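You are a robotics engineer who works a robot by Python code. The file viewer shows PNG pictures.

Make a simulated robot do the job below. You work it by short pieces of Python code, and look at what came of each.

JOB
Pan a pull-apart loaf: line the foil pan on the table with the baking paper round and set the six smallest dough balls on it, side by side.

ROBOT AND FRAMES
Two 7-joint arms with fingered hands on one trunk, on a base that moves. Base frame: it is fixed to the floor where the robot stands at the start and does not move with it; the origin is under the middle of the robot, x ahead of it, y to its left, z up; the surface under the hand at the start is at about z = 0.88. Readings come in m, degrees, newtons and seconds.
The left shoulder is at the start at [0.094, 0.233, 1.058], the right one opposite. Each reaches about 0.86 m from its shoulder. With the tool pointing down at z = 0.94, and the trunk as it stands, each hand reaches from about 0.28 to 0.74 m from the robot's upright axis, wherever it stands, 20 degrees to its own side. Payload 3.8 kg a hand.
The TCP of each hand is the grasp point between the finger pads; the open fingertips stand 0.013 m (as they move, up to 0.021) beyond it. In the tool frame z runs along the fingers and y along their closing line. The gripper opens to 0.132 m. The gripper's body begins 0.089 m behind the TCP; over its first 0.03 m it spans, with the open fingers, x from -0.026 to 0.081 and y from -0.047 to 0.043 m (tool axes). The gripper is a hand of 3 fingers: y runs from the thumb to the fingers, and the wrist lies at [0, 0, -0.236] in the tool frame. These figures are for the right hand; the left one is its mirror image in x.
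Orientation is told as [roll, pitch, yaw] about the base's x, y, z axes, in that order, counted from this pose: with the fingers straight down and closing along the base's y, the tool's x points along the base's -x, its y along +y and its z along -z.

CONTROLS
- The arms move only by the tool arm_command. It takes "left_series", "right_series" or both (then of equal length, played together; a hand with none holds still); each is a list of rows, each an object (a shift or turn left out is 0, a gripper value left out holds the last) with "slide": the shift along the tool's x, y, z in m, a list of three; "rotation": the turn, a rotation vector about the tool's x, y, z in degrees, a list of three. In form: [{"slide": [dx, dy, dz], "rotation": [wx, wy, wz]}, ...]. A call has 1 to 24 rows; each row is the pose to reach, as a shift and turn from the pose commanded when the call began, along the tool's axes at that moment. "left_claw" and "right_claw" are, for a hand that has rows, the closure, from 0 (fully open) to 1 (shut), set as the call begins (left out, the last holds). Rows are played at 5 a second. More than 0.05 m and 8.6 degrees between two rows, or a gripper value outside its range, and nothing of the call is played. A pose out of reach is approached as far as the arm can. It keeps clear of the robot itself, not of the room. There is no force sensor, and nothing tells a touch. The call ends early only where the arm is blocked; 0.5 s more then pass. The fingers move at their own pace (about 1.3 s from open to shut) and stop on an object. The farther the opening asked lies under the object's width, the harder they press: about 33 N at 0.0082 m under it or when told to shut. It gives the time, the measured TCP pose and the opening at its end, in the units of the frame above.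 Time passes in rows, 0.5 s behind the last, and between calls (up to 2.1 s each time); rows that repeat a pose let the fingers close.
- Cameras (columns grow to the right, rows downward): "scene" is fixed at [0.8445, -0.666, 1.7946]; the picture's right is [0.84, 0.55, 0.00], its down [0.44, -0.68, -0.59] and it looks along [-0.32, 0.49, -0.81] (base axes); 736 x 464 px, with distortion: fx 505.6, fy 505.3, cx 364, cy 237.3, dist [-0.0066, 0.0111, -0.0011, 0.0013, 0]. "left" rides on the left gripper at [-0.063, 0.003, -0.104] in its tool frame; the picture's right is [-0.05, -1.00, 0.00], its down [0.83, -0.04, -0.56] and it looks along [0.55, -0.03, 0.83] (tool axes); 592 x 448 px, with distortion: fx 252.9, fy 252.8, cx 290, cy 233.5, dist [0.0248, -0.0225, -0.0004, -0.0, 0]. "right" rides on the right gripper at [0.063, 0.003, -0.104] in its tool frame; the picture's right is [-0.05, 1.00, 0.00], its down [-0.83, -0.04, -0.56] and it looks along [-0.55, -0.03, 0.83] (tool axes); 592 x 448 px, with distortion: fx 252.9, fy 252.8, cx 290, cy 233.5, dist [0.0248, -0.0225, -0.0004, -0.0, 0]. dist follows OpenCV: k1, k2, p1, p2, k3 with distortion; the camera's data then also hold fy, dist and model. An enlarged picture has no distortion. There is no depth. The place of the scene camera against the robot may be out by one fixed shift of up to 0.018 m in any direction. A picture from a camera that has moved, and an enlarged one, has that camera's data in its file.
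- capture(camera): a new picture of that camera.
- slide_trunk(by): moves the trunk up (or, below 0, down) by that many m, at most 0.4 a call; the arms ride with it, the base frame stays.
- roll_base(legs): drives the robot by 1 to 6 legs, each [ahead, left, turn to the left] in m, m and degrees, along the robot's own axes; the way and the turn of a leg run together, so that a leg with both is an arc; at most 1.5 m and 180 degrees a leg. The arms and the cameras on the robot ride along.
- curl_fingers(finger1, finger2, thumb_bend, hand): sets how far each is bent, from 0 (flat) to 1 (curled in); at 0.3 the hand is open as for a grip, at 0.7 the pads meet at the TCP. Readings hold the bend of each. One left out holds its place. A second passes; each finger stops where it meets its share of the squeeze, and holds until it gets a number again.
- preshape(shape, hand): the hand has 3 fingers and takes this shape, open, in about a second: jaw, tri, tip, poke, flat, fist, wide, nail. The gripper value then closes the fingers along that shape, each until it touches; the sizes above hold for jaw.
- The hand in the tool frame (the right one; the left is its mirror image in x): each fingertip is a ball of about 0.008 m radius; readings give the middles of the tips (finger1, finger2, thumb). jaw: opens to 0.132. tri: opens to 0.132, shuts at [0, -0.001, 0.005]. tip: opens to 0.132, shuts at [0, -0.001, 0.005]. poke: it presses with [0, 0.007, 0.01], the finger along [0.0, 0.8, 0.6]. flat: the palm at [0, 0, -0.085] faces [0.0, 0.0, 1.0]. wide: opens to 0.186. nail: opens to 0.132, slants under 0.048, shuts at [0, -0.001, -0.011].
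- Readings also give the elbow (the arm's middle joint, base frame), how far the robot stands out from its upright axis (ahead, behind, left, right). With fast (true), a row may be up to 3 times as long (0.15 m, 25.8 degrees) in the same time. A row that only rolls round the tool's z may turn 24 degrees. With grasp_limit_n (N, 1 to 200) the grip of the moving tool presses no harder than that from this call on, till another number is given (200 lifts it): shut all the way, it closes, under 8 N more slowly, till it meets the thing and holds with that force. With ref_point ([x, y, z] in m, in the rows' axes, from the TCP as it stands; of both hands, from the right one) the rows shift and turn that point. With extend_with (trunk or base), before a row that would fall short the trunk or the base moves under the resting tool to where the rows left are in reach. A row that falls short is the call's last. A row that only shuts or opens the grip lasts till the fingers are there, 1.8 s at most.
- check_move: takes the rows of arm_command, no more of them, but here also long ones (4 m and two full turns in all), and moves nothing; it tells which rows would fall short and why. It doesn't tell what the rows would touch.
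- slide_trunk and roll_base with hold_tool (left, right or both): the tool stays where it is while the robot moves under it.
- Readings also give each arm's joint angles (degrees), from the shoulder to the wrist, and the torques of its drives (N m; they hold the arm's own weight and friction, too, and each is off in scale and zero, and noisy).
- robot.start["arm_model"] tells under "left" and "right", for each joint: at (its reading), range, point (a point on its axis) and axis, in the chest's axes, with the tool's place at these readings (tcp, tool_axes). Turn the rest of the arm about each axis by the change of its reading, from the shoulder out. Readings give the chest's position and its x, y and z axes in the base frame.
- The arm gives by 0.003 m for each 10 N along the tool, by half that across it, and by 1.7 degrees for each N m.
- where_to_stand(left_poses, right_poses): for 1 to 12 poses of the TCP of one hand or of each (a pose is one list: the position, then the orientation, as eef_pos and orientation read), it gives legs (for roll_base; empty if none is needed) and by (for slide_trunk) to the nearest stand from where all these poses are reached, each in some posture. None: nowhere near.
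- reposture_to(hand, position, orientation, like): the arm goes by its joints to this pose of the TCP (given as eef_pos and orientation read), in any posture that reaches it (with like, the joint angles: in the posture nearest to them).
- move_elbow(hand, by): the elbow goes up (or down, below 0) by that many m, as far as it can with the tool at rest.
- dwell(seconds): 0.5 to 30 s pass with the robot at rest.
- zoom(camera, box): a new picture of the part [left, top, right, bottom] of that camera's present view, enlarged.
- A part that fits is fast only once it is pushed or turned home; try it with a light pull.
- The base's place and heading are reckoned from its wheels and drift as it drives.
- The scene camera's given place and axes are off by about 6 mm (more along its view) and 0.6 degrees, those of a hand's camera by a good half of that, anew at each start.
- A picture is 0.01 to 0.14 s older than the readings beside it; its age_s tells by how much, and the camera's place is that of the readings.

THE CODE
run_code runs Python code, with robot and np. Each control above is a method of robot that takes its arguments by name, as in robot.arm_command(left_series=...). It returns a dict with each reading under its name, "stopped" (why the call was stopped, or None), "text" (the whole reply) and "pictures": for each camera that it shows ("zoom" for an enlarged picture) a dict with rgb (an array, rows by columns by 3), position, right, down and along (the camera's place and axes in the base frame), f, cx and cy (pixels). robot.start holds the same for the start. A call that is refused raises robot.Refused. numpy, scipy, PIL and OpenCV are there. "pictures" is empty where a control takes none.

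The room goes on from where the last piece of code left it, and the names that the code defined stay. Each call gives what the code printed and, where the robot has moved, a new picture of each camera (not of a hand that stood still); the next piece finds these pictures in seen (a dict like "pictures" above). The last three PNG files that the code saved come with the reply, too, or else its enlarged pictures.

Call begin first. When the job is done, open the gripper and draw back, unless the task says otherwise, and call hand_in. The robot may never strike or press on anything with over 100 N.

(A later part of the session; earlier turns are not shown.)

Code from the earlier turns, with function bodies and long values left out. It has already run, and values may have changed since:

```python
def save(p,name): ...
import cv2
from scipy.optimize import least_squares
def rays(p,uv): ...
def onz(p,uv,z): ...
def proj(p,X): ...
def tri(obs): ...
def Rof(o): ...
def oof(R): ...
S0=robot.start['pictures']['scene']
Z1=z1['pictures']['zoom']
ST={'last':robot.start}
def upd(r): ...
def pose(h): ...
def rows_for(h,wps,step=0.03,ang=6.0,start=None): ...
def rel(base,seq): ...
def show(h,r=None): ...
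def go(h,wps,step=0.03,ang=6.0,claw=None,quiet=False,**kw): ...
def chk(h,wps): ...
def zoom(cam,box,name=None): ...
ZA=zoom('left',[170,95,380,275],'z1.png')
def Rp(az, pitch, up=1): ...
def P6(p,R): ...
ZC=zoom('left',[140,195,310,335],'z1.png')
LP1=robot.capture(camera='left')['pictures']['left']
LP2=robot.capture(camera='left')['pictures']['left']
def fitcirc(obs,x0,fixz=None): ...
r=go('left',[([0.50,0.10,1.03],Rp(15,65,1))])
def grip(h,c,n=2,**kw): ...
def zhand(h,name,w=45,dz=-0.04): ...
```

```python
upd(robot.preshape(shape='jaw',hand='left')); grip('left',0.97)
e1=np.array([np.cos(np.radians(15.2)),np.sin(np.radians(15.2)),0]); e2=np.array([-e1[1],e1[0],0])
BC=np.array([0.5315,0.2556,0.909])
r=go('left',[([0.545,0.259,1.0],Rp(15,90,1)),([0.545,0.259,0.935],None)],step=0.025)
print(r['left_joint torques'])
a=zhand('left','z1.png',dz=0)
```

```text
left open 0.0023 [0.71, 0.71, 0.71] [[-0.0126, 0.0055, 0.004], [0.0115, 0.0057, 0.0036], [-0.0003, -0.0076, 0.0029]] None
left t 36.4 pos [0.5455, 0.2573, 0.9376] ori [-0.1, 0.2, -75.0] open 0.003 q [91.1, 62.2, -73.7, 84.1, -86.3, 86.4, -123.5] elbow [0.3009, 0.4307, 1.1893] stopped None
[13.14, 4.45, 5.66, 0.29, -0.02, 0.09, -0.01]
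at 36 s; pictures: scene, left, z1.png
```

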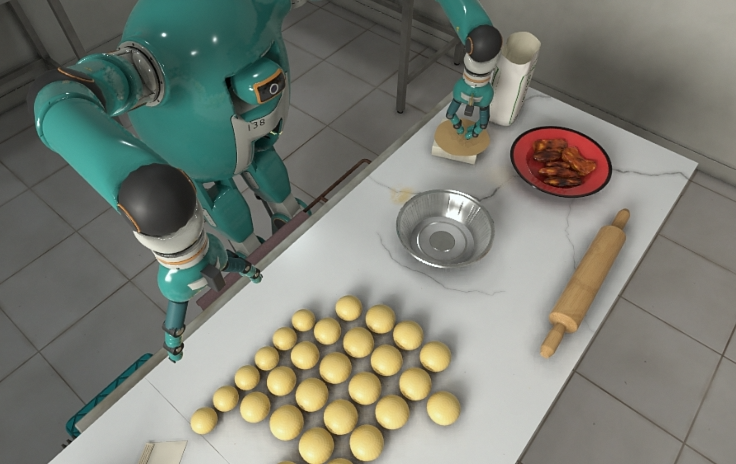

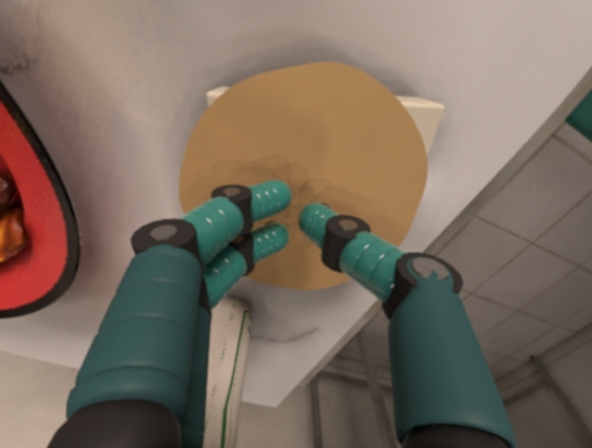

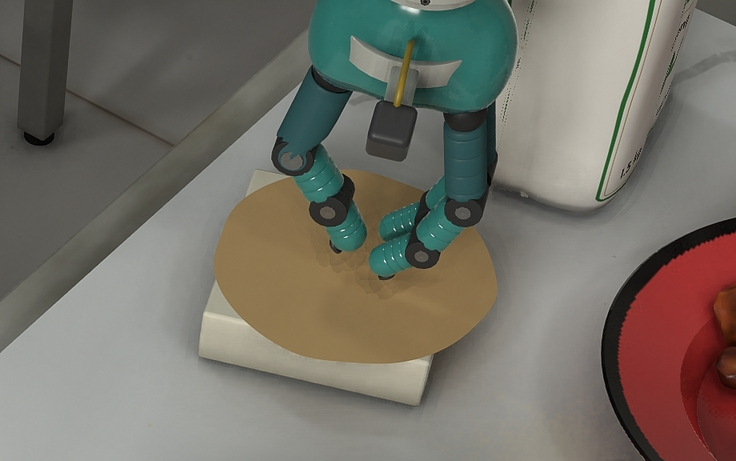

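```python
def nudge(h,d,n=1,rot=None,pr=True,**kw):
    p,R=pose(h); d=np.array(d,float)
    rows=[{'slide':[float(x) for x in R.T@d*(i+1)/n]} for i in range(n)]
    r=upd(robot.arm_command(**{h+'_series':rows},**kw))
    if pr: print(r[h+'_eef_pos'],r[h+'_orientation'],r[h+'_joint torques'],r[h+'_opening'],r[h+'_fingertips'],r['stopped'])
    return r
nudge('left',[0,0,-0.008],2)
for i in range(4): nudge('left',[0,0,-0.002])
a=zhand('left','z1.png',w=30,dz=0)
```

```text
[0.5443, 0.259, 0.9297] [-0.1, 0.2, -75.0] [13.19, 4.79, 5.72, 0.24, 0.02, 0.13, -0.05] 0.003 [[-0.0124, 0.0099, 0.0046], [0.0122, 0.0097, 0.0043], [0.0, -0.0105, 0.0033]] None
[0.5437, 0.2593, 0.9277] [-0.1, 0.2, -75.0] [13.54, 4.13, 5.83, 0.24, -0.01, 0.12, -0.06] 0.003 [[-0.0124, 0.0099, 0.0046], [0.0122, 0.0097, 0.0043], [0.0, -0.0105, 0.0033]] None
[0.5427, 0.2583, 0.9251] [-0.1, 0.2, -75.0] [13.24, 4.12, 5.77, 0.08, -0.02, 0.14, 0.03] 0.003 [[-0.0124, 0.0099, 0.0046], [0.0122, 0.0097, 0.0043], [0.0, -0.0105, 0.0033]] None
[0.5428, 0.2581, 0.9248] [0.0, 0.1, -75.0] [11.88, 3.47, 5.04, 0.15, 0.13, 0.17, -0.04] 0.0035 [[-0.0124, 0.0099, 0.0046], [0.0122, 0.0097, 0.0043], [0.0, -0.0105, 0.0033]] None
[0.5436, 0.2582, 0.9242] [0.1, 0.0, -75.0] [9.95, 2.59, 4.3, 0.26, 0.06, -0.14, -0.08] 0.0046 [[-0.0124, 0.0099, 0.0046], [0.0122, 0.0097, 0.0043], [0.0, -0.0105, 0.0033]] None
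at 39 s; pictures: scene, left, z1.png
```

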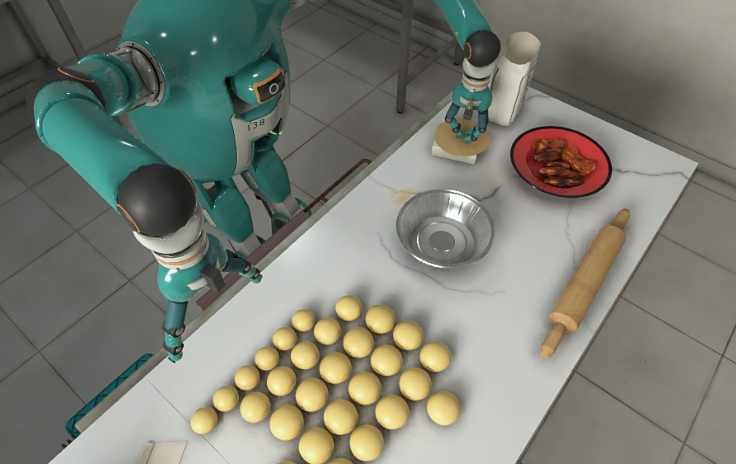

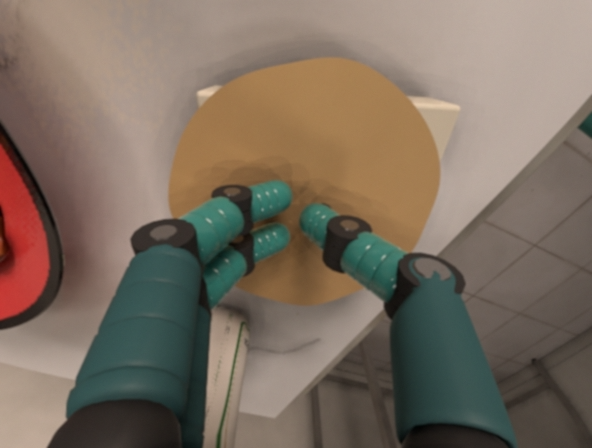

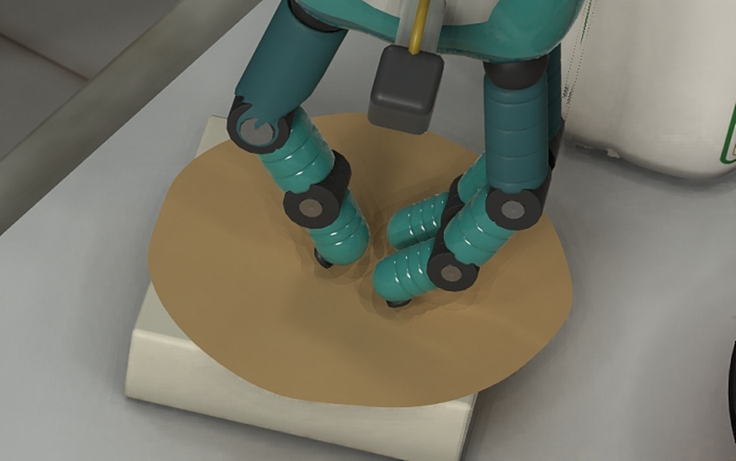

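```python
nudge('left',[0,0,0.002])
nudge('left',-0.012*e1,4)
a=zhand('left','z1.png',w=30,dz=0)
```

```text
[0.5436, 0.2581, 0.9244] [0.0, 0.1, -75.0] [11.78, 3.23, 4.96, 0.01, 0.09, 0.01, -0.06] 0.0039 [[-0.0124, 0.0099, 0.0046], [0.0122, 0.0097, 0.0043], [0.0, -0.0105, 0.0033]] None
[0.5322, 0.2552, 0.9244] [0.1, 0.0, -75.0] [11.54, 3.53, 4.95, -0.03, 0.25, 0.28, -0.06] 0.0036 [[-0.0117, 0.0107, 0.0051], [0.0122, 0.0097, 0.0043], [0.0001, -0.0101, 0.0036]] None
at 41 s; pictures: scene, left, z1.png
```

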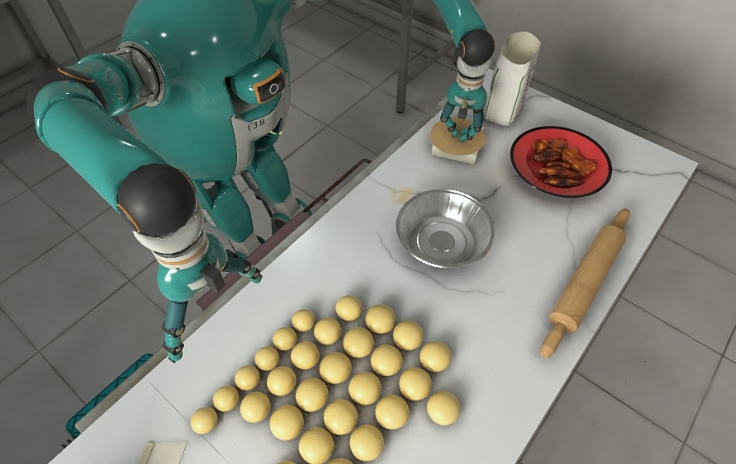

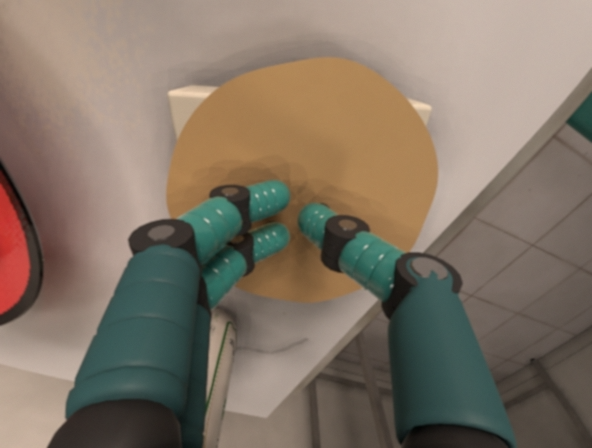

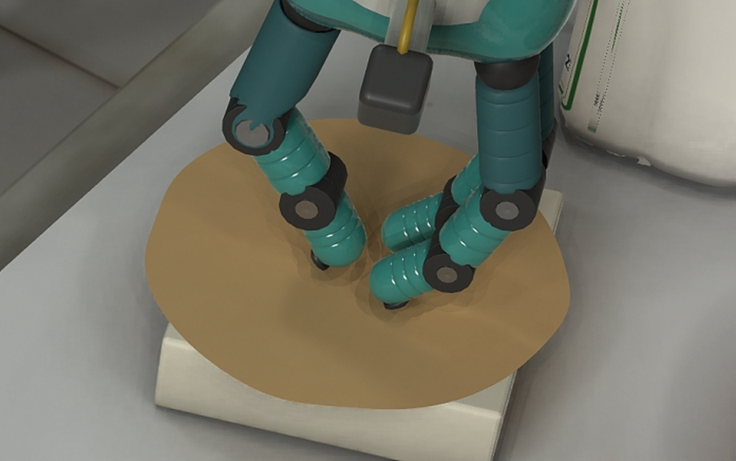

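```python
nudge('left',-0.016*e1,5)
nudge('left',[0,0,0.02],4)
r=go('left',[([0.47,0.17,0.97],None)])
LD=robot.capture(camera='left')['pictures']['left']
ZS=zoom('scene',[405,105,510,175],'z1.png')
```

```text
[0.5173, 0.2513, 0.9243] [0.1, 0.0, -74.9] [10.82, 4.04, 5.02, 0.52, 0.21, 0.24, -0.03] 0.0043 [[-0.0117, 0.0098, 0.005], [0.0122, 0.0097, 0.0043], [0.0, -0.0108, 0.0042]] None
[0.5158, 0.2518, 0.9439] [0.1, 0.1, -75.0] [12.78, 3.61, 5.86, -0.34, 0.07, 0.24, -0.09] 0.0047 [[-0.0117, 0.0098, 0.005], [0.0122, 0.0097, 0.0043], [-0.0001, -0.0119, 0.0036]] None
left t 44.9 pos [0.47, 0.1687, 0.9698] ori [0.0, 0.3, -75.0] open 0.0047 q [95.7, 61.1, -72.6, 103.4, -84.2, 88.8, -101.8] elbow [0.307, 0.4188, 1.2078] stopped None
at 45 s; pictures: scene, left, z1.png
```

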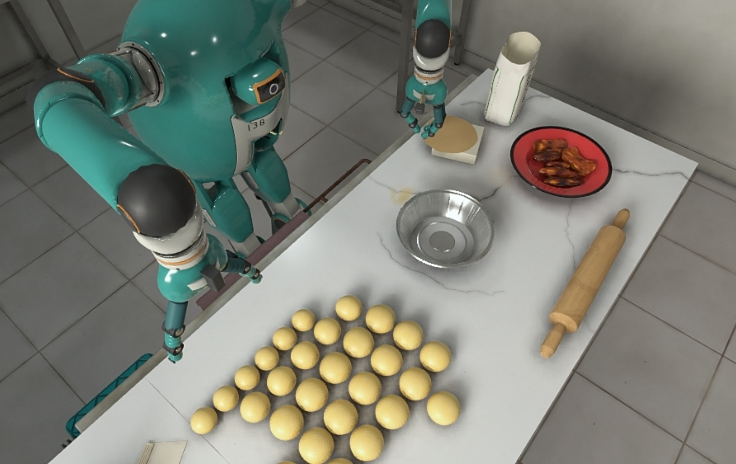

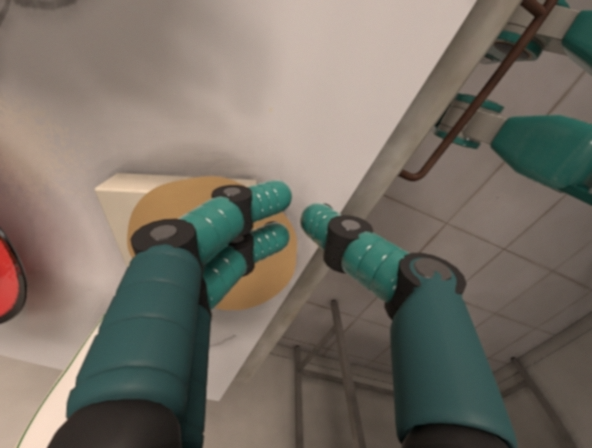

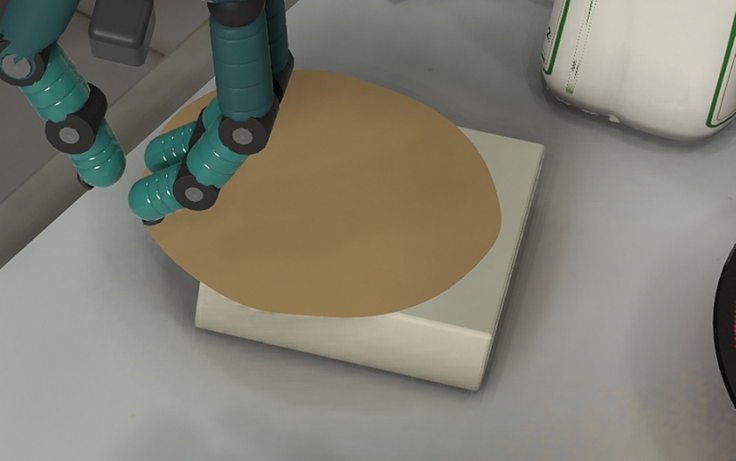

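```python
FC=BC-0.054*e1; print(FC)
RG=Rp(15,48,1)
pre=FC-0.055*e1; pre[2]=0.96
fin=FC-0.012*e1; fin[2]=0.912
low=pre.copy(); low[2]=0.91
r=chk('left',[(pre,RG),(low,RG),(fin,RG),(fin+[0,0,0.1],RG),([0.57,-0.01,1.0],Rp(-20,55,1)),([0.59,-0.012,0.94],Rp(-20,60,1))])
```

```text
[0.4794 0.2414 0.909 ]
left hand would fall short: row 3 (row 3: joint 4 at its end (1 is at the shoulder); short by 0.005 m and 3.0 degrees; another posture of the arm reaches the last pose; with extend_with the robot looks for a place from which the rows are in reach)
left fingertips at the last pose, as now bent (base frame): [[0.598, -0.026, 0.941], [0.606, -0.004, 0.941], [0.584, -0.008, 0.931]]
at 45 s; pictures: scene
```

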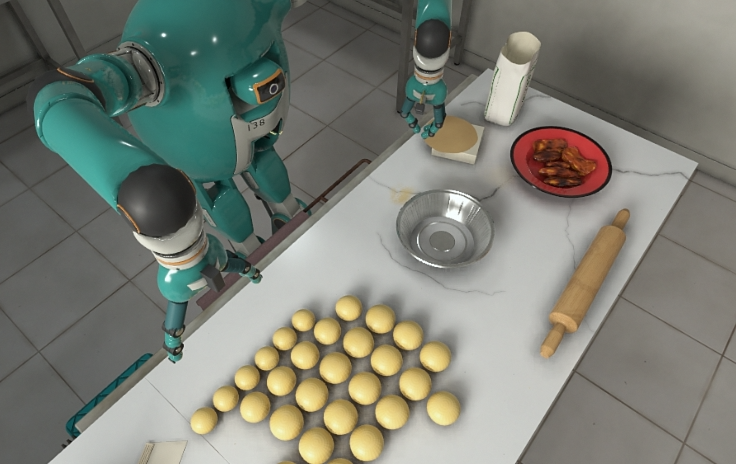

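```python
def tips(h):
    p,R=pose(h); return p+np.array(ST['last'][h+'_fingertips'])@R.T
grip('left',0.62)
pre=FC-0.038*e1; pre[2]=0.96
r=go('left',[([0.455,0.21,0.98],Rp(15,60,1)),(pre,RG)],step=0.02,ang=5)
print(tips('left'),r['left_fingertips'])
LE=robot.capture(camera='left')['pictures']['left']
ZS=zoom('scene',[380,90,500,175],'z1.png')
```

```text
left open 0.0502 [0.55, 0.55, 0.55] [[-0.012, 0.0324, 0.0049], [0.0122, 0.0331, 0.0053], [-0.0003, -0.0341, 0.0034]] None
left t 48.6 pos [0.4411, 0.231, 0.9582] ori [42.1, -0.4, -74.8] open 0.0502 q [87.6, 74.2, -80.1, 143.7, -137.0, 90.6, -70.9] elbow [0.2595, 0.4792, 1.2011] stopped None
[[0.4706 0.2267 0.9764]
 [0.465  0.2503 0.9764]
 [0.419  0.2245 0.9328]] [[-0.012, 0.0324, 0.0049], [0.0122, 0.0331, 0.0053], [-0.0003, -0.0341, 0.0034]]
at 49 s; pictures: scene, left, z1.png
```

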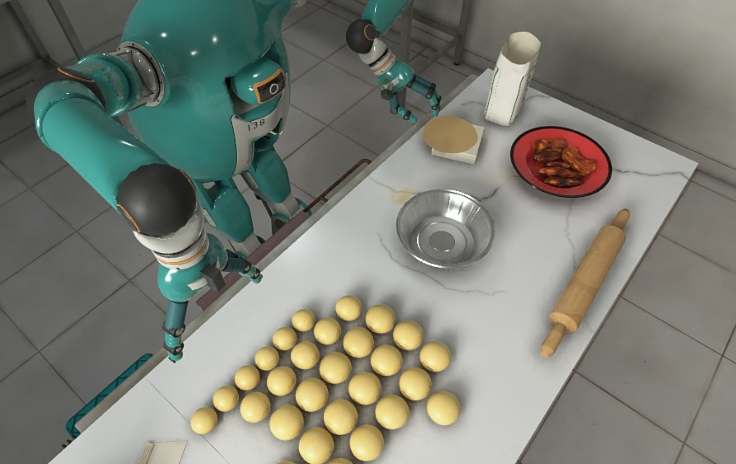

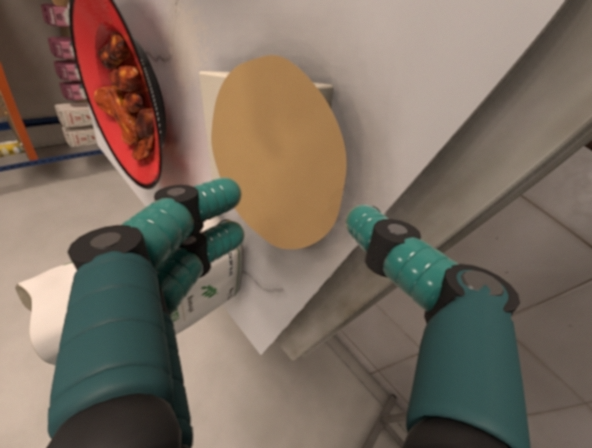

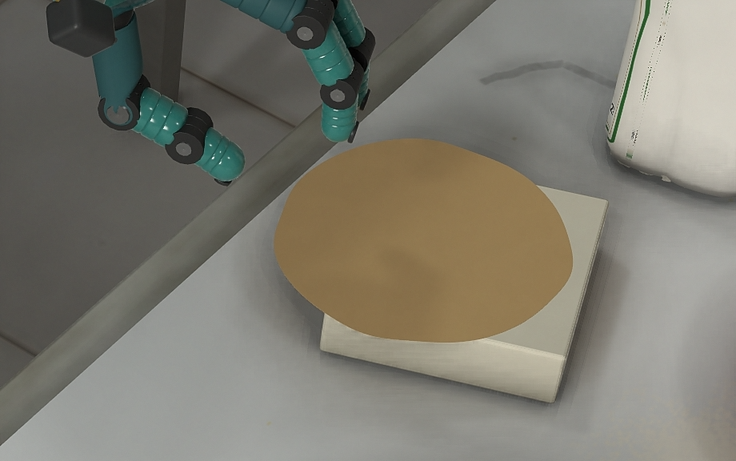

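```python
print('ledge',tri([(LE,(293,360)),(LD,(243,383))]),'corner',tri([(LE,(262,354)),(LD,(220,401))]))
def mask_paper(p):
    hsv=cv2.cvtColor(np.asarray(p['rgb']).astype(np.uint8),cv2.COLOR_RGB2HSV)
    m=((hsv[...,0]>=11)&(hsv[...,0]<=24)&(hsv[...,1]>95)&(hsv[...,2]>70)).astype(np.uint8)
    m=cv2.morphologyEx(m,cv2.MORPH_OPEN,np.ones((3,3),np.uint8))
    cs,_=cv2.findContours(m,cv2.RETR_EXTERNAL,cv2.CHAIN_APPROX_NONE)
    return max(cs,key=cv2.contourArea)[:,0,:].astype(float)
c=mask_paper(LE)
for z in (0.911,0.905,0.9):
    X=onz(LE,c,z)-FC; a=X@e1; b=X@e2; i=a.argmin(); print(z,'LE along',a.min(),a.max(),'across',b.min(),b.max(),b[i])
ZSc=dict(ZS); 
off=tri([(ZA,(407,67)),(ZC,(238,40))])[0]*[1,1,0]+[0,0,0.881]-onz(Z1,(422,370),0.881); print(off, np.array([0.4936,0.1885,0.881])-onz(Z1,(174,315),0.881))
c=mask_paper(ZS)
for z in (0.911,0.905,0.9):
    X=onz(ZS,c,z)+[0.011,-0.010,0]-FC; a=X@e1; b=X@e2; i=a.argmin(); print(z,'S along',a.min(),a.max(),'across',b.min(),b.max(),b[i])
print(onz(LE,[[200,71],[333,85]],0.909))
```

```text
ledge (array([0.4201, 0.6061, 0.835 ]), [0.00214310755196077, 0.0021431075519605988]) corner (array([0.4577, 0.5691, 0.8842]), [0.002530594556600023, 0.002530594556600045])
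0.911 LE along -0.037577397486847755 0.09875133083838616 across -0.06678894409907943 0.06795568933237559 0.003857186811187983
0.905 LE along -0.03439087913863601 0.10833325473742984 across -0.06700150051628039 0.0740642259612163 0.006958756941771269
0.9 LE along -0.03173544718179292 0.11631819131996621 across -0.06717863086394786 0.07915467315191693 0.009543398717257344
[ 0.0094 -0.0105  0.    ] [ 0.0107 -0.0094  0.    ]
0.911 S along -0.03460161947663974 0.10188835826117473 across -0.06914436713053435 0.06900109916162893 0.0006288226071178989
0.905 S along -0.03566779098997495 0.10174900868811436 across -0.06293240950491513 0.07615112016179876 0.007314568302481191
0.9 S along -0.036556267251087717 0.10163288404389742 across -0.057755778150232494 0.08210947099527358 0.01288602304861718
[[0.5968 0.217  0.909 ]
 [0.4752 0.1831 0.909 ]]
at 49 s; pictures: none, as the robot has not moved
```

```python
t=tips('left')[2]; print((t-FC)@e1,(t-FC)@e2)
nudge('left',0.006*e1+[0,0,0.894-t[2]],5); print(tips('left'))
LF=robot.capture(camera='left')['pictures']['left']; save(LF,'z2.png')
nudge('left',0.018*e1,4); t=tips('left'); print(t,(t-FC)@e1,(t-FC)@e2)
ZS=zoom('scene',[390,100,490,170],'z1.png')
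```

```text
-0.06270927056767081 -0.0005147108694838303
[0.4467, 0.2322, 0.922] [41.9, -0.4, -74.6] [8.55, 3.68, 4.91, 1.04, -0.56, 0.35, -0.06] 0.0502 [[-0.012, 0.0324, 0.0049], [0.0122, 0.0331, 0.0053], [-0.0003, -0.0341, 0.0034]] None
[[0.4763 0.228  0.9401]
 [0.4706 0.2516 0.9401]
 [0.4245 0.2256 0.8967]]
[0.4644, 0.2373, 0.9222] [41.9, -0.3, -74.6] [9.55, 4.03, 5.3, 1.21, -0.54, 0.26, -0.08] 0.0502 [[-0.012, 0.0324, 0.0049], [0.0122, 0.0331, 0.0053], [-0.0003, -0.0341, 0.0034]] None
[[0.494  0.2331 0.9403]
 [0.4883 0.2566 0.9403]
 [0.4422 0.2307 0.8969]] [ 0.0119  0.0126 -0.0387] [-0.0119  0.0123 -0.0006]
at 51 s; pictures: scene, left, z2.png, z1.png
```

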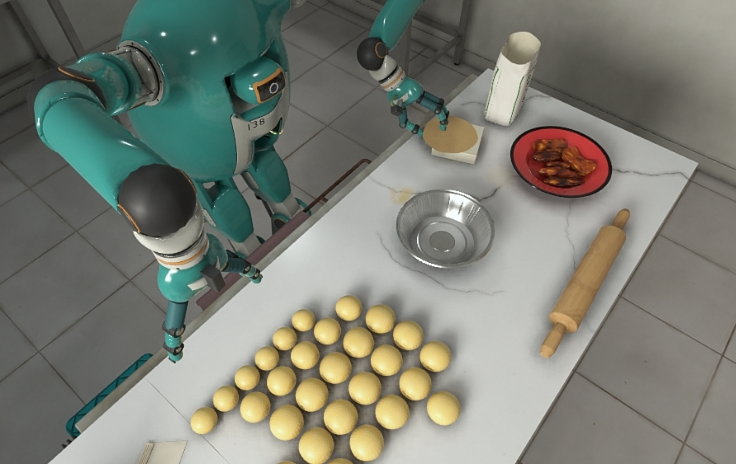

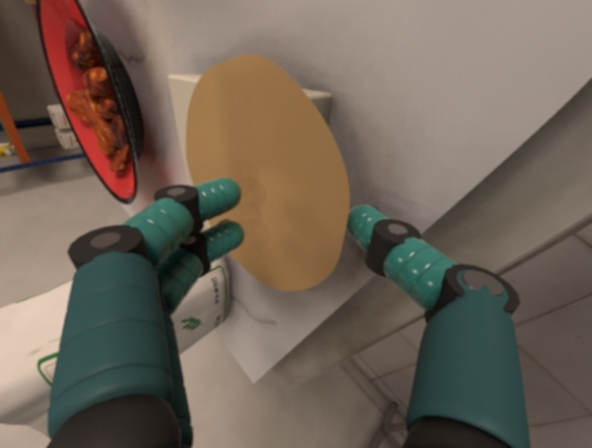

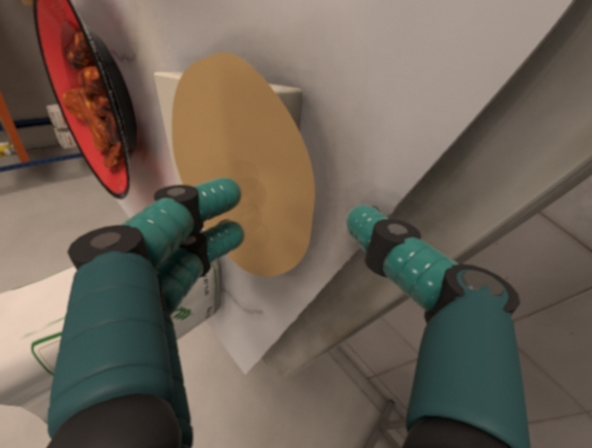

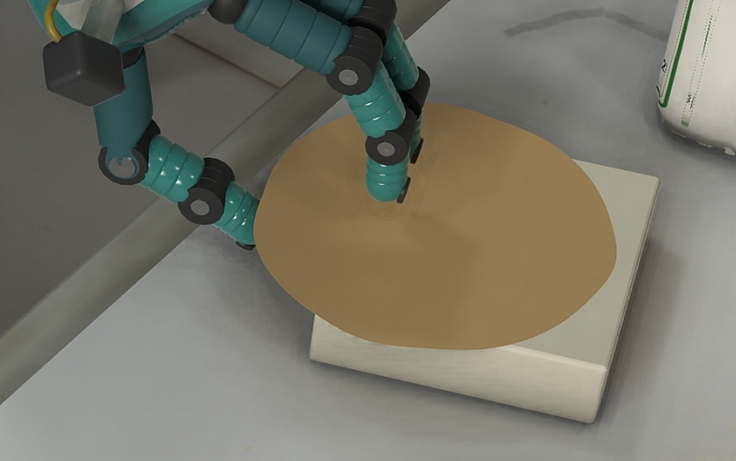

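```python
def rep():
    t=tips('left'); print('along',(t-FC)@e1,'z',t[:,2],'tcp',(pose('left')[0]-FC)@e1,pose('left')[0][2])
nudge('left',[0,0,-0.002]); nudge('left',0.020*e1,5); rep()
ZS=zoom('scene',[390,100,490,170],'z1.png')
nudge('left',-0.006*e1+[0,0,0.001],3,left_claw=0.77); rep()
nudge('left',-0.008*e1+[0,0,0.001],3,left_claw=0.89); rep()
ZS=zoom('scene',[390,100,490,170],'z2.png')
```

```text
[0.4655, 0.2382, 0.9181] [41.9, -0.4, -74.5] [9.32, 3.53, 5.2, 1.01, -0.53, 0.33, -0.03] 0.0502 [[-0.012, 0.0324, 0.0049], [0.0122, 0.0331, 0.0053], [-0.0003, -0.0341, 0.0034]] None
[0.4848, 0.2436, 0.9187] [41.9, -0.4, -74.5] [9.27, 4.31, 5.33, 1.44, -0.48, 0.27, -0.07] 0.0502 [[-0.012, 0.0324, 0.0049], [0.0122, 0.0331, 0.0053], [-0.0003, -0.0341, 0.0034]] None
along [ 0.0332  0.0339 -0.0173] z [0.9368 0.9368 0.8934] tcp 0.005787459564452716 0.9187
[0.4783, 0.241, 0.9198] [41.9, -0.4, -74.5] [9.94, 3.34, 5.17, 1.03, -0.46, 0.29, -0.06] 0.0287 [[-0.0116, 0.0197, 0.0049], [0.012, 0.0217, 0.0039], [-0.0004, -0.0195, 0.0026]] None
along [ 0.0168  0.0175 -0.0139] z [0.9294 0.9313 0.9048] tcp -0.0011668395140835668 0.9198
[0.4711, 0.2394, 0.9221] [41.9, -0.4, -74.5] [10.21, 3.27, 5.36, 1.39, -0.39, 0.38, -0.03] 0.0137 [[-0.0119, 0.0148, 0.005], [0.0116, 0.0147, 0.0055], [0.0001, -0.0154, 0.0035]] None
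along [ 0.0059  0.006  -0.0177] z [0.9283 0.9277 0.9092] tcp -0.008534460960109574 0.9221
at 55 s; pictures: scene, left, z1.png, z2.png
```

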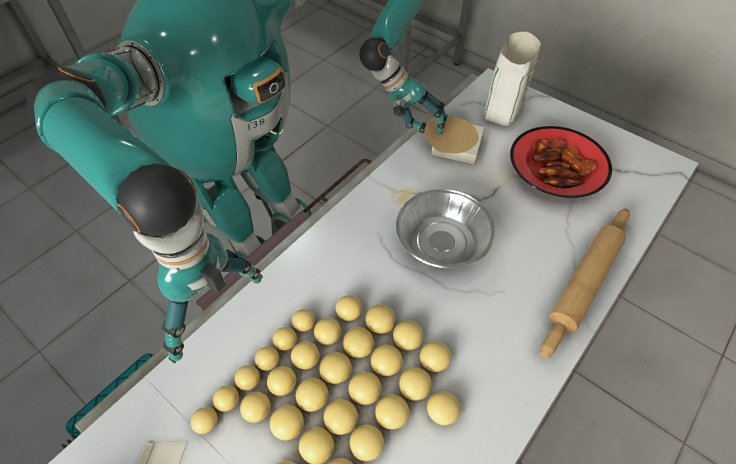

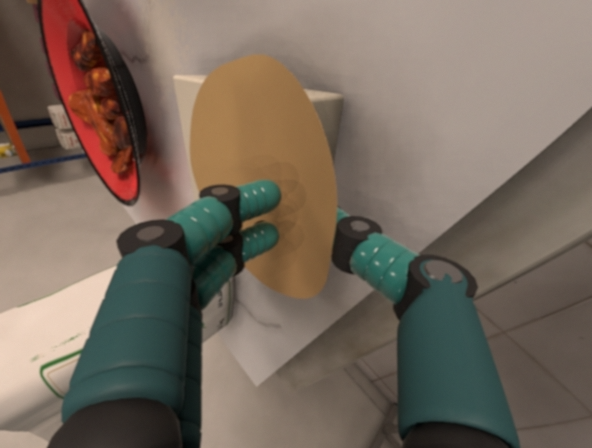

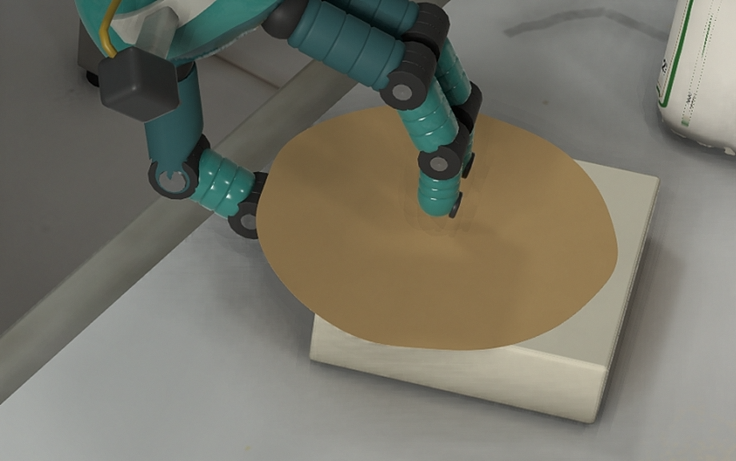

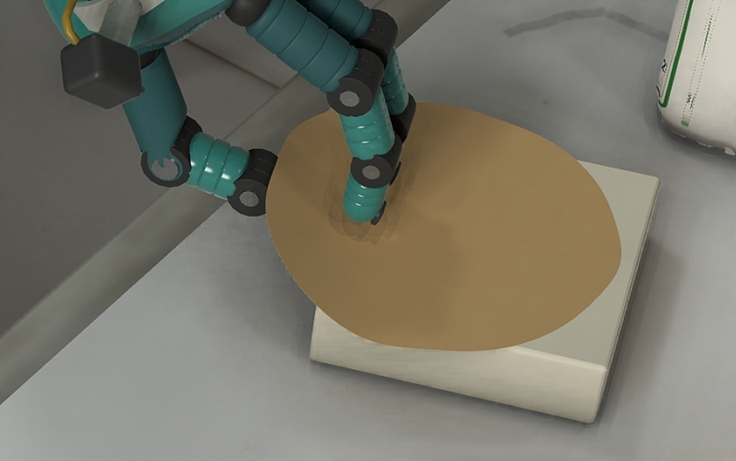

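```python
nudge('left',-0.003*e1,2); 
grip('left',1.0,n=4,grasp_limit_n=8); rep()
ZS=zoom('scene',[390,100,490,170],'z1.png')
```

```text
[0.4679, 0.2376, 0.9207] [42.1, -0.3, -74.7] [9.04, 3.42, 5.26, 1.36, -0.51, 0.42, -0.02] 0.0143 [[-0.012, 0.0152, 0.0052], [0.0126, 0.0152, 0.0065], [0.0008, -0.0168, 0.0037]] None
left open 0.0 [0.71, 0.72, 0.7] [[-0.0125, 0.002, 0.0059], [0.0119, 0.0031, 0.0061], [-0.0004, -0.0058, 0.0055]] None
along [-0.0065 -0.0056 -0.0126] z [0.9181 0.9186 0.9131] tcp -0.01195388880080824 0.9211
at 58 s; pictures: scene, left, z1.png
```

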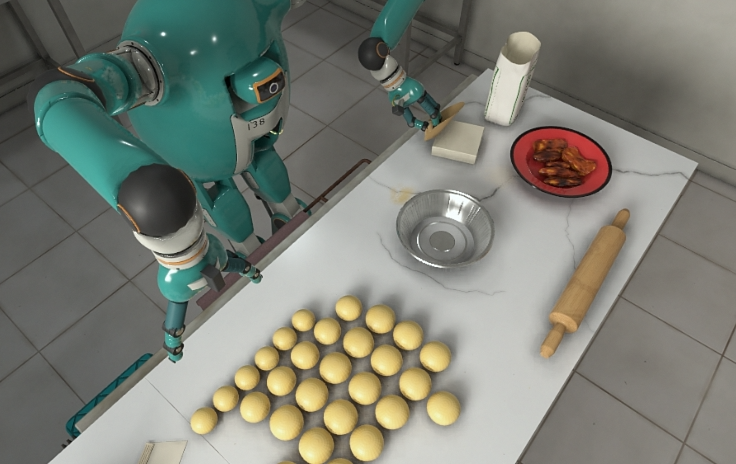

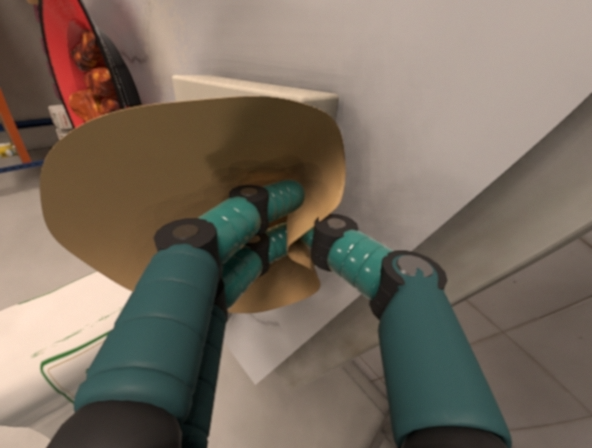

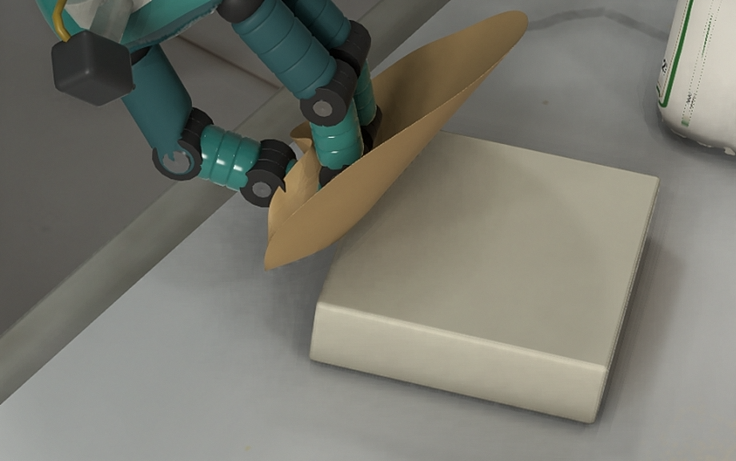

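```python
nudge('left',[0,0,0.03],5); nudge('left',[0,0,0.04],4); rep()
ZS=zoom('scene',[380,65,500,165],'z1.png')
```

```text
[0.4672, 0.2387, 0.9507] [41.9, -0.3, -74.8] [9.56, 2.9, 5.34, 0.69, -0.4, 0.4, -0.03] 0.0 [[-0.0125, 0.002, 0.0059], [0.0119, 0.0031, 0.0061], [-0.0004, -0.0058, 0.0055]] None
[0.468, 0.2377, 0.9929] [41.9, -0.4, -74.6] [8.73, 2.93, 5.19, -0.31, -0.54, 0.21, -0.06] 0.0 [[-0.0125, 0.002, 0.0059], [0.0119, 0.0031, 0.0061], [-0.0004, -0.0058, 0.0055]] None
along [-0.0065 -0.0056 -0.0126] z [0.9899 0.9903 0.9849] tcp -0.011971733696663203 0.9929
at 60 s; pictures: scene, left, z1.png
```

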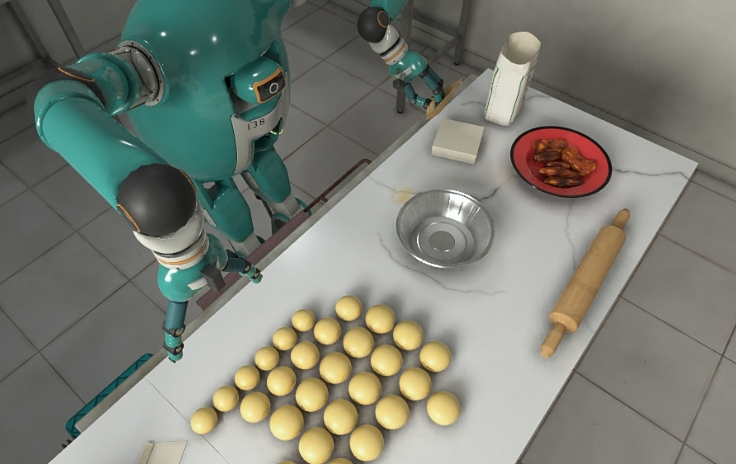

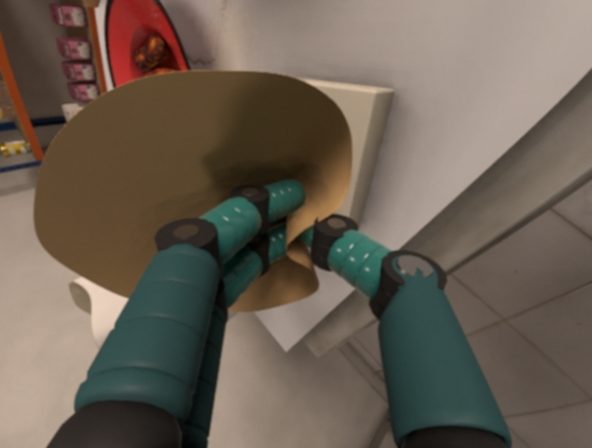

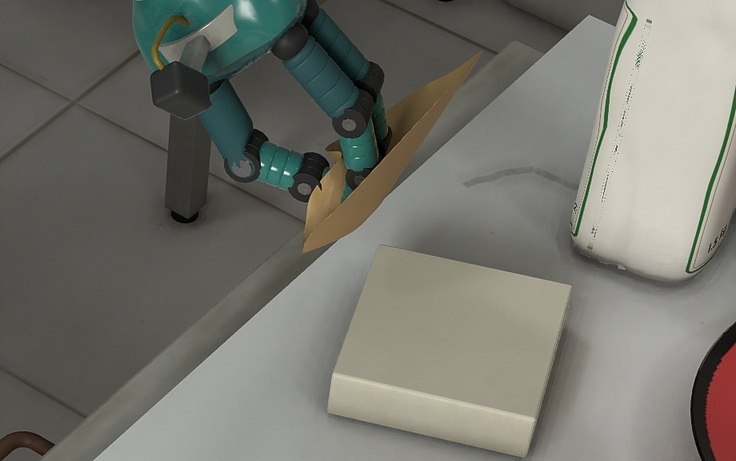

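```python
LG=robot.capture(camera='left')['pictures']['left']; p,R=pose('left')
for uv,x in [((337,226),-0.010),((416,265),-0.012),((250,191),-0.022),((186,231),-0.024)]:
    d=R.T@rays(LG,uv)[0]; o=R.T@(LG['position']-p); print(o+d*(x-o[0])/d[0])
r=go('left',[([0.50,0.15,1.02],Rp(15,75,1)),([0.53,0.08,1.02],Rp(90,95,1))],step=0.02,ang=5)
r=upd(robot.slide_trunk(by=-0.12,hold_tool='left')); show('left'); show('right'); print(r['chest position'],r['robot x, y, heading'])
PC=np.array([0.6412,-0.0295,0.882])
chk('left',[(PC+[0,-0.025,0.13],Rp(90,100,1)),(PC+[0,-0.025,0.02],Rp(90,103,1))])
```

```text
[-0.01   -0.0194 -0.0172]
[-0.012  -0.0406 -0.0422]
[-0.022   0.0157 -0.0138]
[-0.024   0.0288 -0.0461]
left t 65.2 pos [0.5282, 0.0817, 1.0168] ori [-4.7, 0.2, -0.1] open 0.0 q [102.2, 45.5, -70.2, 81.5, -81.1, 91.6, -31.5] elbow [0.3493, 0.3377, 1.2194] stopped None
left t 67.7 pos [0.5288, 0.0798, 1.0179] ori [-4.7, -0.4, -0.2] open 0.0 q [127.8, 52.8, -61.0, 85.4, -74.8, 106.8, -24.0] elbow [0.3858, 0.339, 1.1388] stopped None
right t 67.7 pos [0.5006, -0.4991, 1.0415] ori [0.3, -0.1, 0.0] open 0.1319 q [3.5, 141.1, 11.5, 62.3, -40.0, 92.0, 82.0] elbow [0.2089, -0.4397, 1.2442] stopped None
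[0.0476, -0.0002, 1.0413] [-0.0028, 0.0001, -0.1]
left hand would fall short: row 2 (row 2: the arm is stretched; short by 0.008 m and 0.0 degrees; another posture of the arm reaches the last pose; with extend_with the robot looks for a place from which the rows are in reach)
left fingertips at the last pose, as now bent (base frame): [[0.653, -0.052, 0.894], [0.629, -0.053, 0.895], [0.641, -0.061, 0.897]]
at 68 s; pictures: scene, right, left
```

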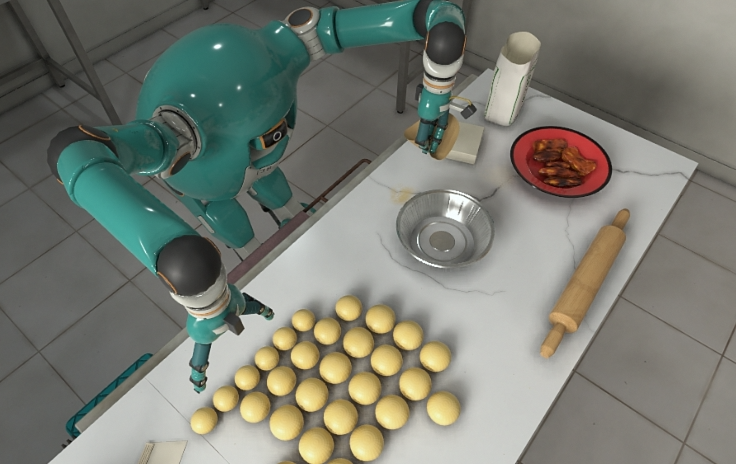

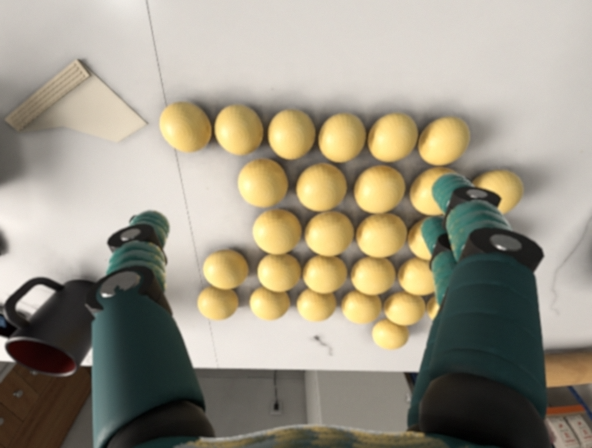

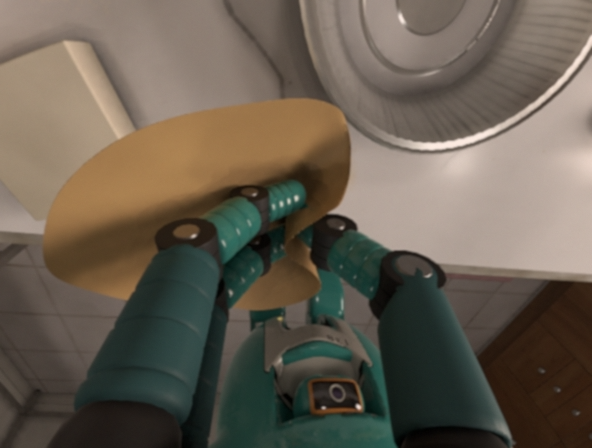

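```python
def dirv(a): return np.array([np.cos(np.radians(a)),np.sin(np.radians(a)),0])
for az in (105,120,140):
    d=dirv(az)
    chk('left',[(PC-0.03*d+[0,0,0.115],Rp(az,103,1)),(PC-0.03*d+[0,0,0.012],Rp(az,103,1)),(PC-0.04*d+[0,0,0.012],Rp(az,100,1))])
```

```text
every row is in reach
left fingertips at the last pose, as now bent (base frame): [[0.662, -0.063, 0.886], [0.639, -0.07, 0.887], [0.653, -0.074, 0.889]]
every row is in reach
left fingertips at the last pose, as now bent (base frame): [[0.67, -0.056, 0.886], [0.65, -0.069, 0.886], [0.664, -0.069, 0.889]]
every row is in reach
left fingertips at the last pose, as now bent (base frame): [[0.677, -0.044, 0.886], [0.663, -0.063, 0.886], [0.676, -0.059, 0.889]]
at 68 s; pictures: scene
```

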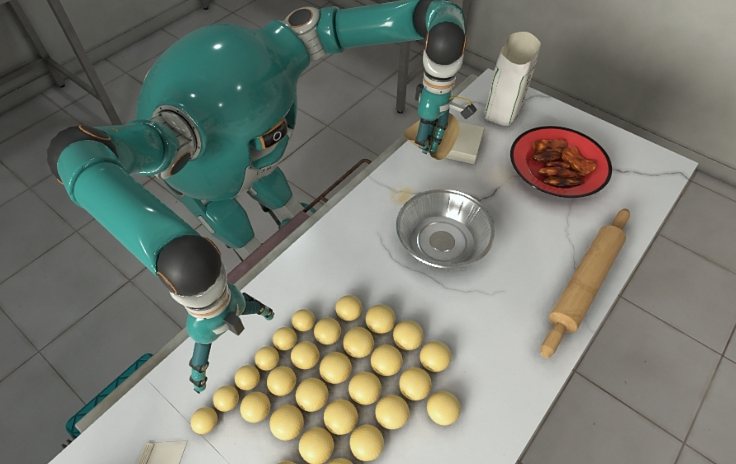

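```python
d=dirv(110); RL=Rp(110,103,1)
r=go('left',[(PC-0.03*d+[0,0,0.12],RL)],step=0.015,ang=4)
r=go('left',[(PC-0.03*d+[0,0,0.07],RL)],step=0.01)
ZS=zoom('scene',[375,160,515,275],'z1.png')
```

```text
left t 70.9 pos [0.6512, -0.0575, 1.0016] ori [-12.7, 0.0, 20.0] open 0.0 q [137.3, 19.3, -69.5, 26.5, -81.0, 96.1, -30.1] elbow [0.3936, 0.1454, 1.1449] stopped None
left t 72.2 pos [0.6501, -0.056, 0.9504] ori [-13.4, 0.3, 20.0] open 0.0 q [130.8, 24.3, -69.9, 40.1, -81.7, 90.6, -24.0] elbow [0.4076, 0.1816, 1.1146] stopped None
at 72 s; pictures: scene, left, z1.png
```

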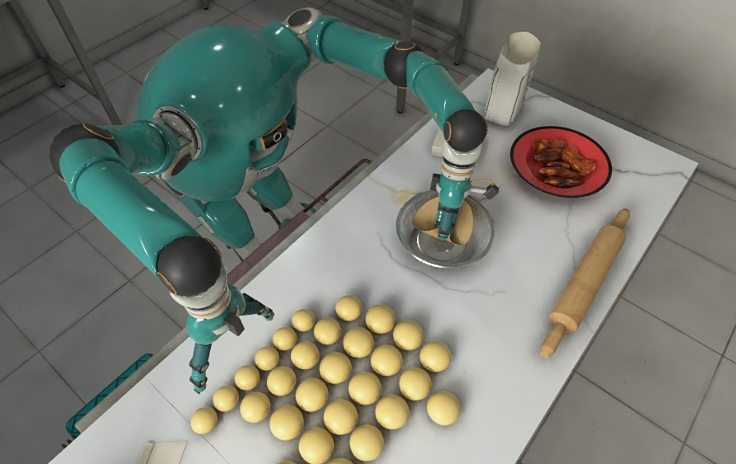

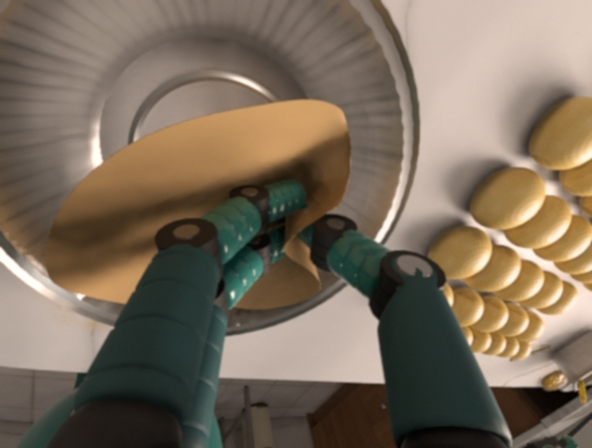

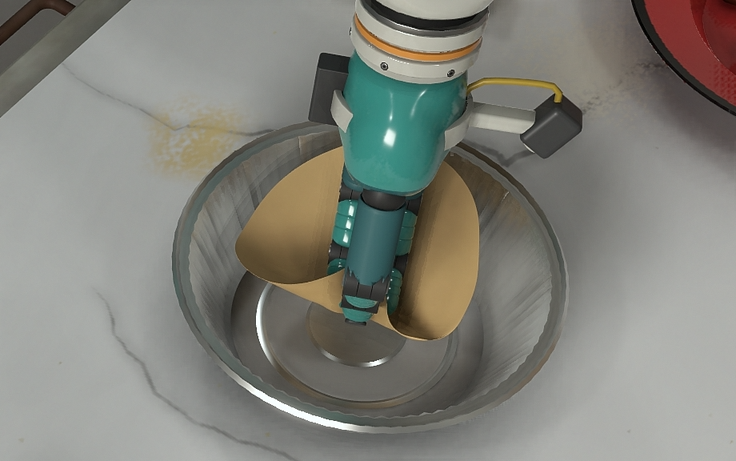

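```python
r=go('left',[(PC-0.031*d+[0,0,0.025],RL)],step=0.006); print(tips('left'),r['left_joint torques'])
ZS=zoom('scene',[375,160,515,275],'z1.png')
```

```text
left t 74.3 pos [0.6523, -0.0607, 0.9076] ori [-12.8, 0.1, 19.9] open 0.0 q [127.0, 24.1, -71.2, 43.0, -83.3, 86.8, -22.8] elbow [0.4152, 0.1848, 1.0907] stopped None
[[ 0.6638 -0.0558  0.9014]
 [ 0.6408 -0.0644  0.9015]
 [ 0.6547 -0.0666  0.9036]] [16.76, 3.9, 4.38, 0.56, 0.1, 0.03, -0.02]
at 74 s; pictures: scene, left, z1.png
```

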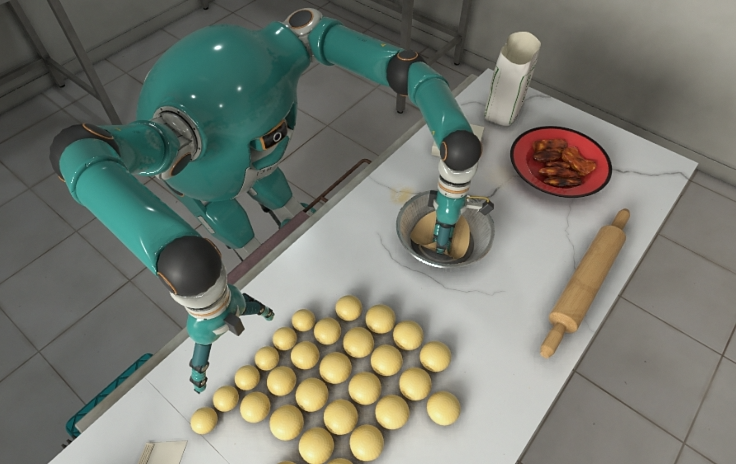

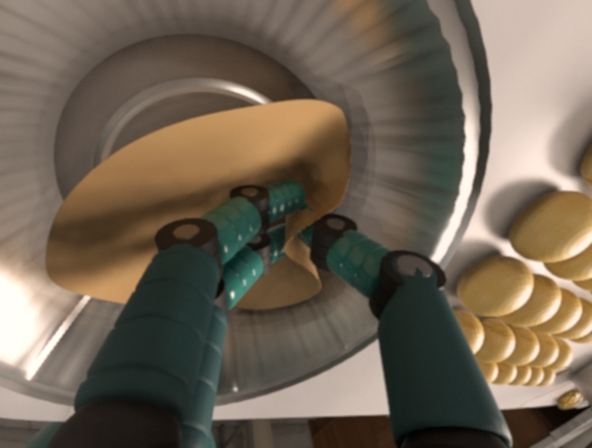

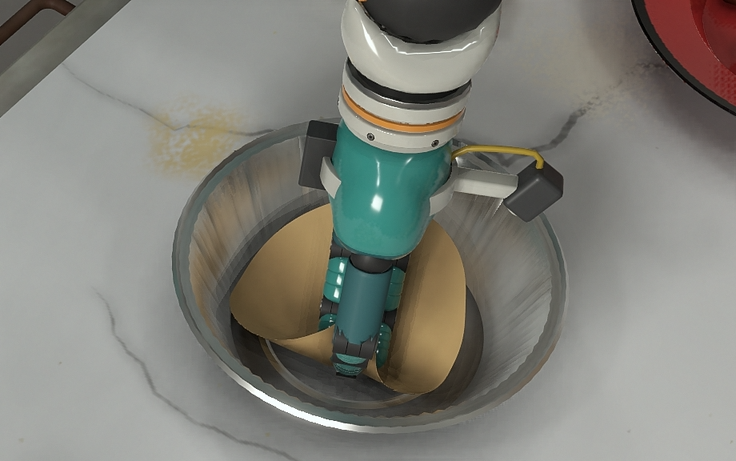

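```python
nudge('left',[0,0,-0.003])
r=upd(robot.curl_fingers(thumb_bend=0.55,hand='left')); print(r['left_bend'],r['left_fingertips'],tips('left'))
ZS=zoom('scene',[375,160,515,275],'z1.png')
```

```text
[0.6528, -0.0609, 0.9059] [-12.9, 0.1, 19.9] [16.78, 4.08, 4.53, 0.38, 0.07, -0.02, -0.02] 0.0 [[-0.0125, 0.002, 0.0059], [0.0121, 0.0018, 0.0059], [-0.0003, -0.0053, 0.0053]] None
[0.76, 0.76, 0.62] [[-0.0121, -0.0069, 0.0022], [0.0116, -0.0059, 0.0016], [0.0005, -0.0215, 0.0037]] [[ 0.6665 -0.0635  0.9053]
 [ 0.6439 -0.0705  0.9057]
 [ 0.6596 -0.0815  0.9071]]
at 76 s; pictures: scene, left, z1.png
```

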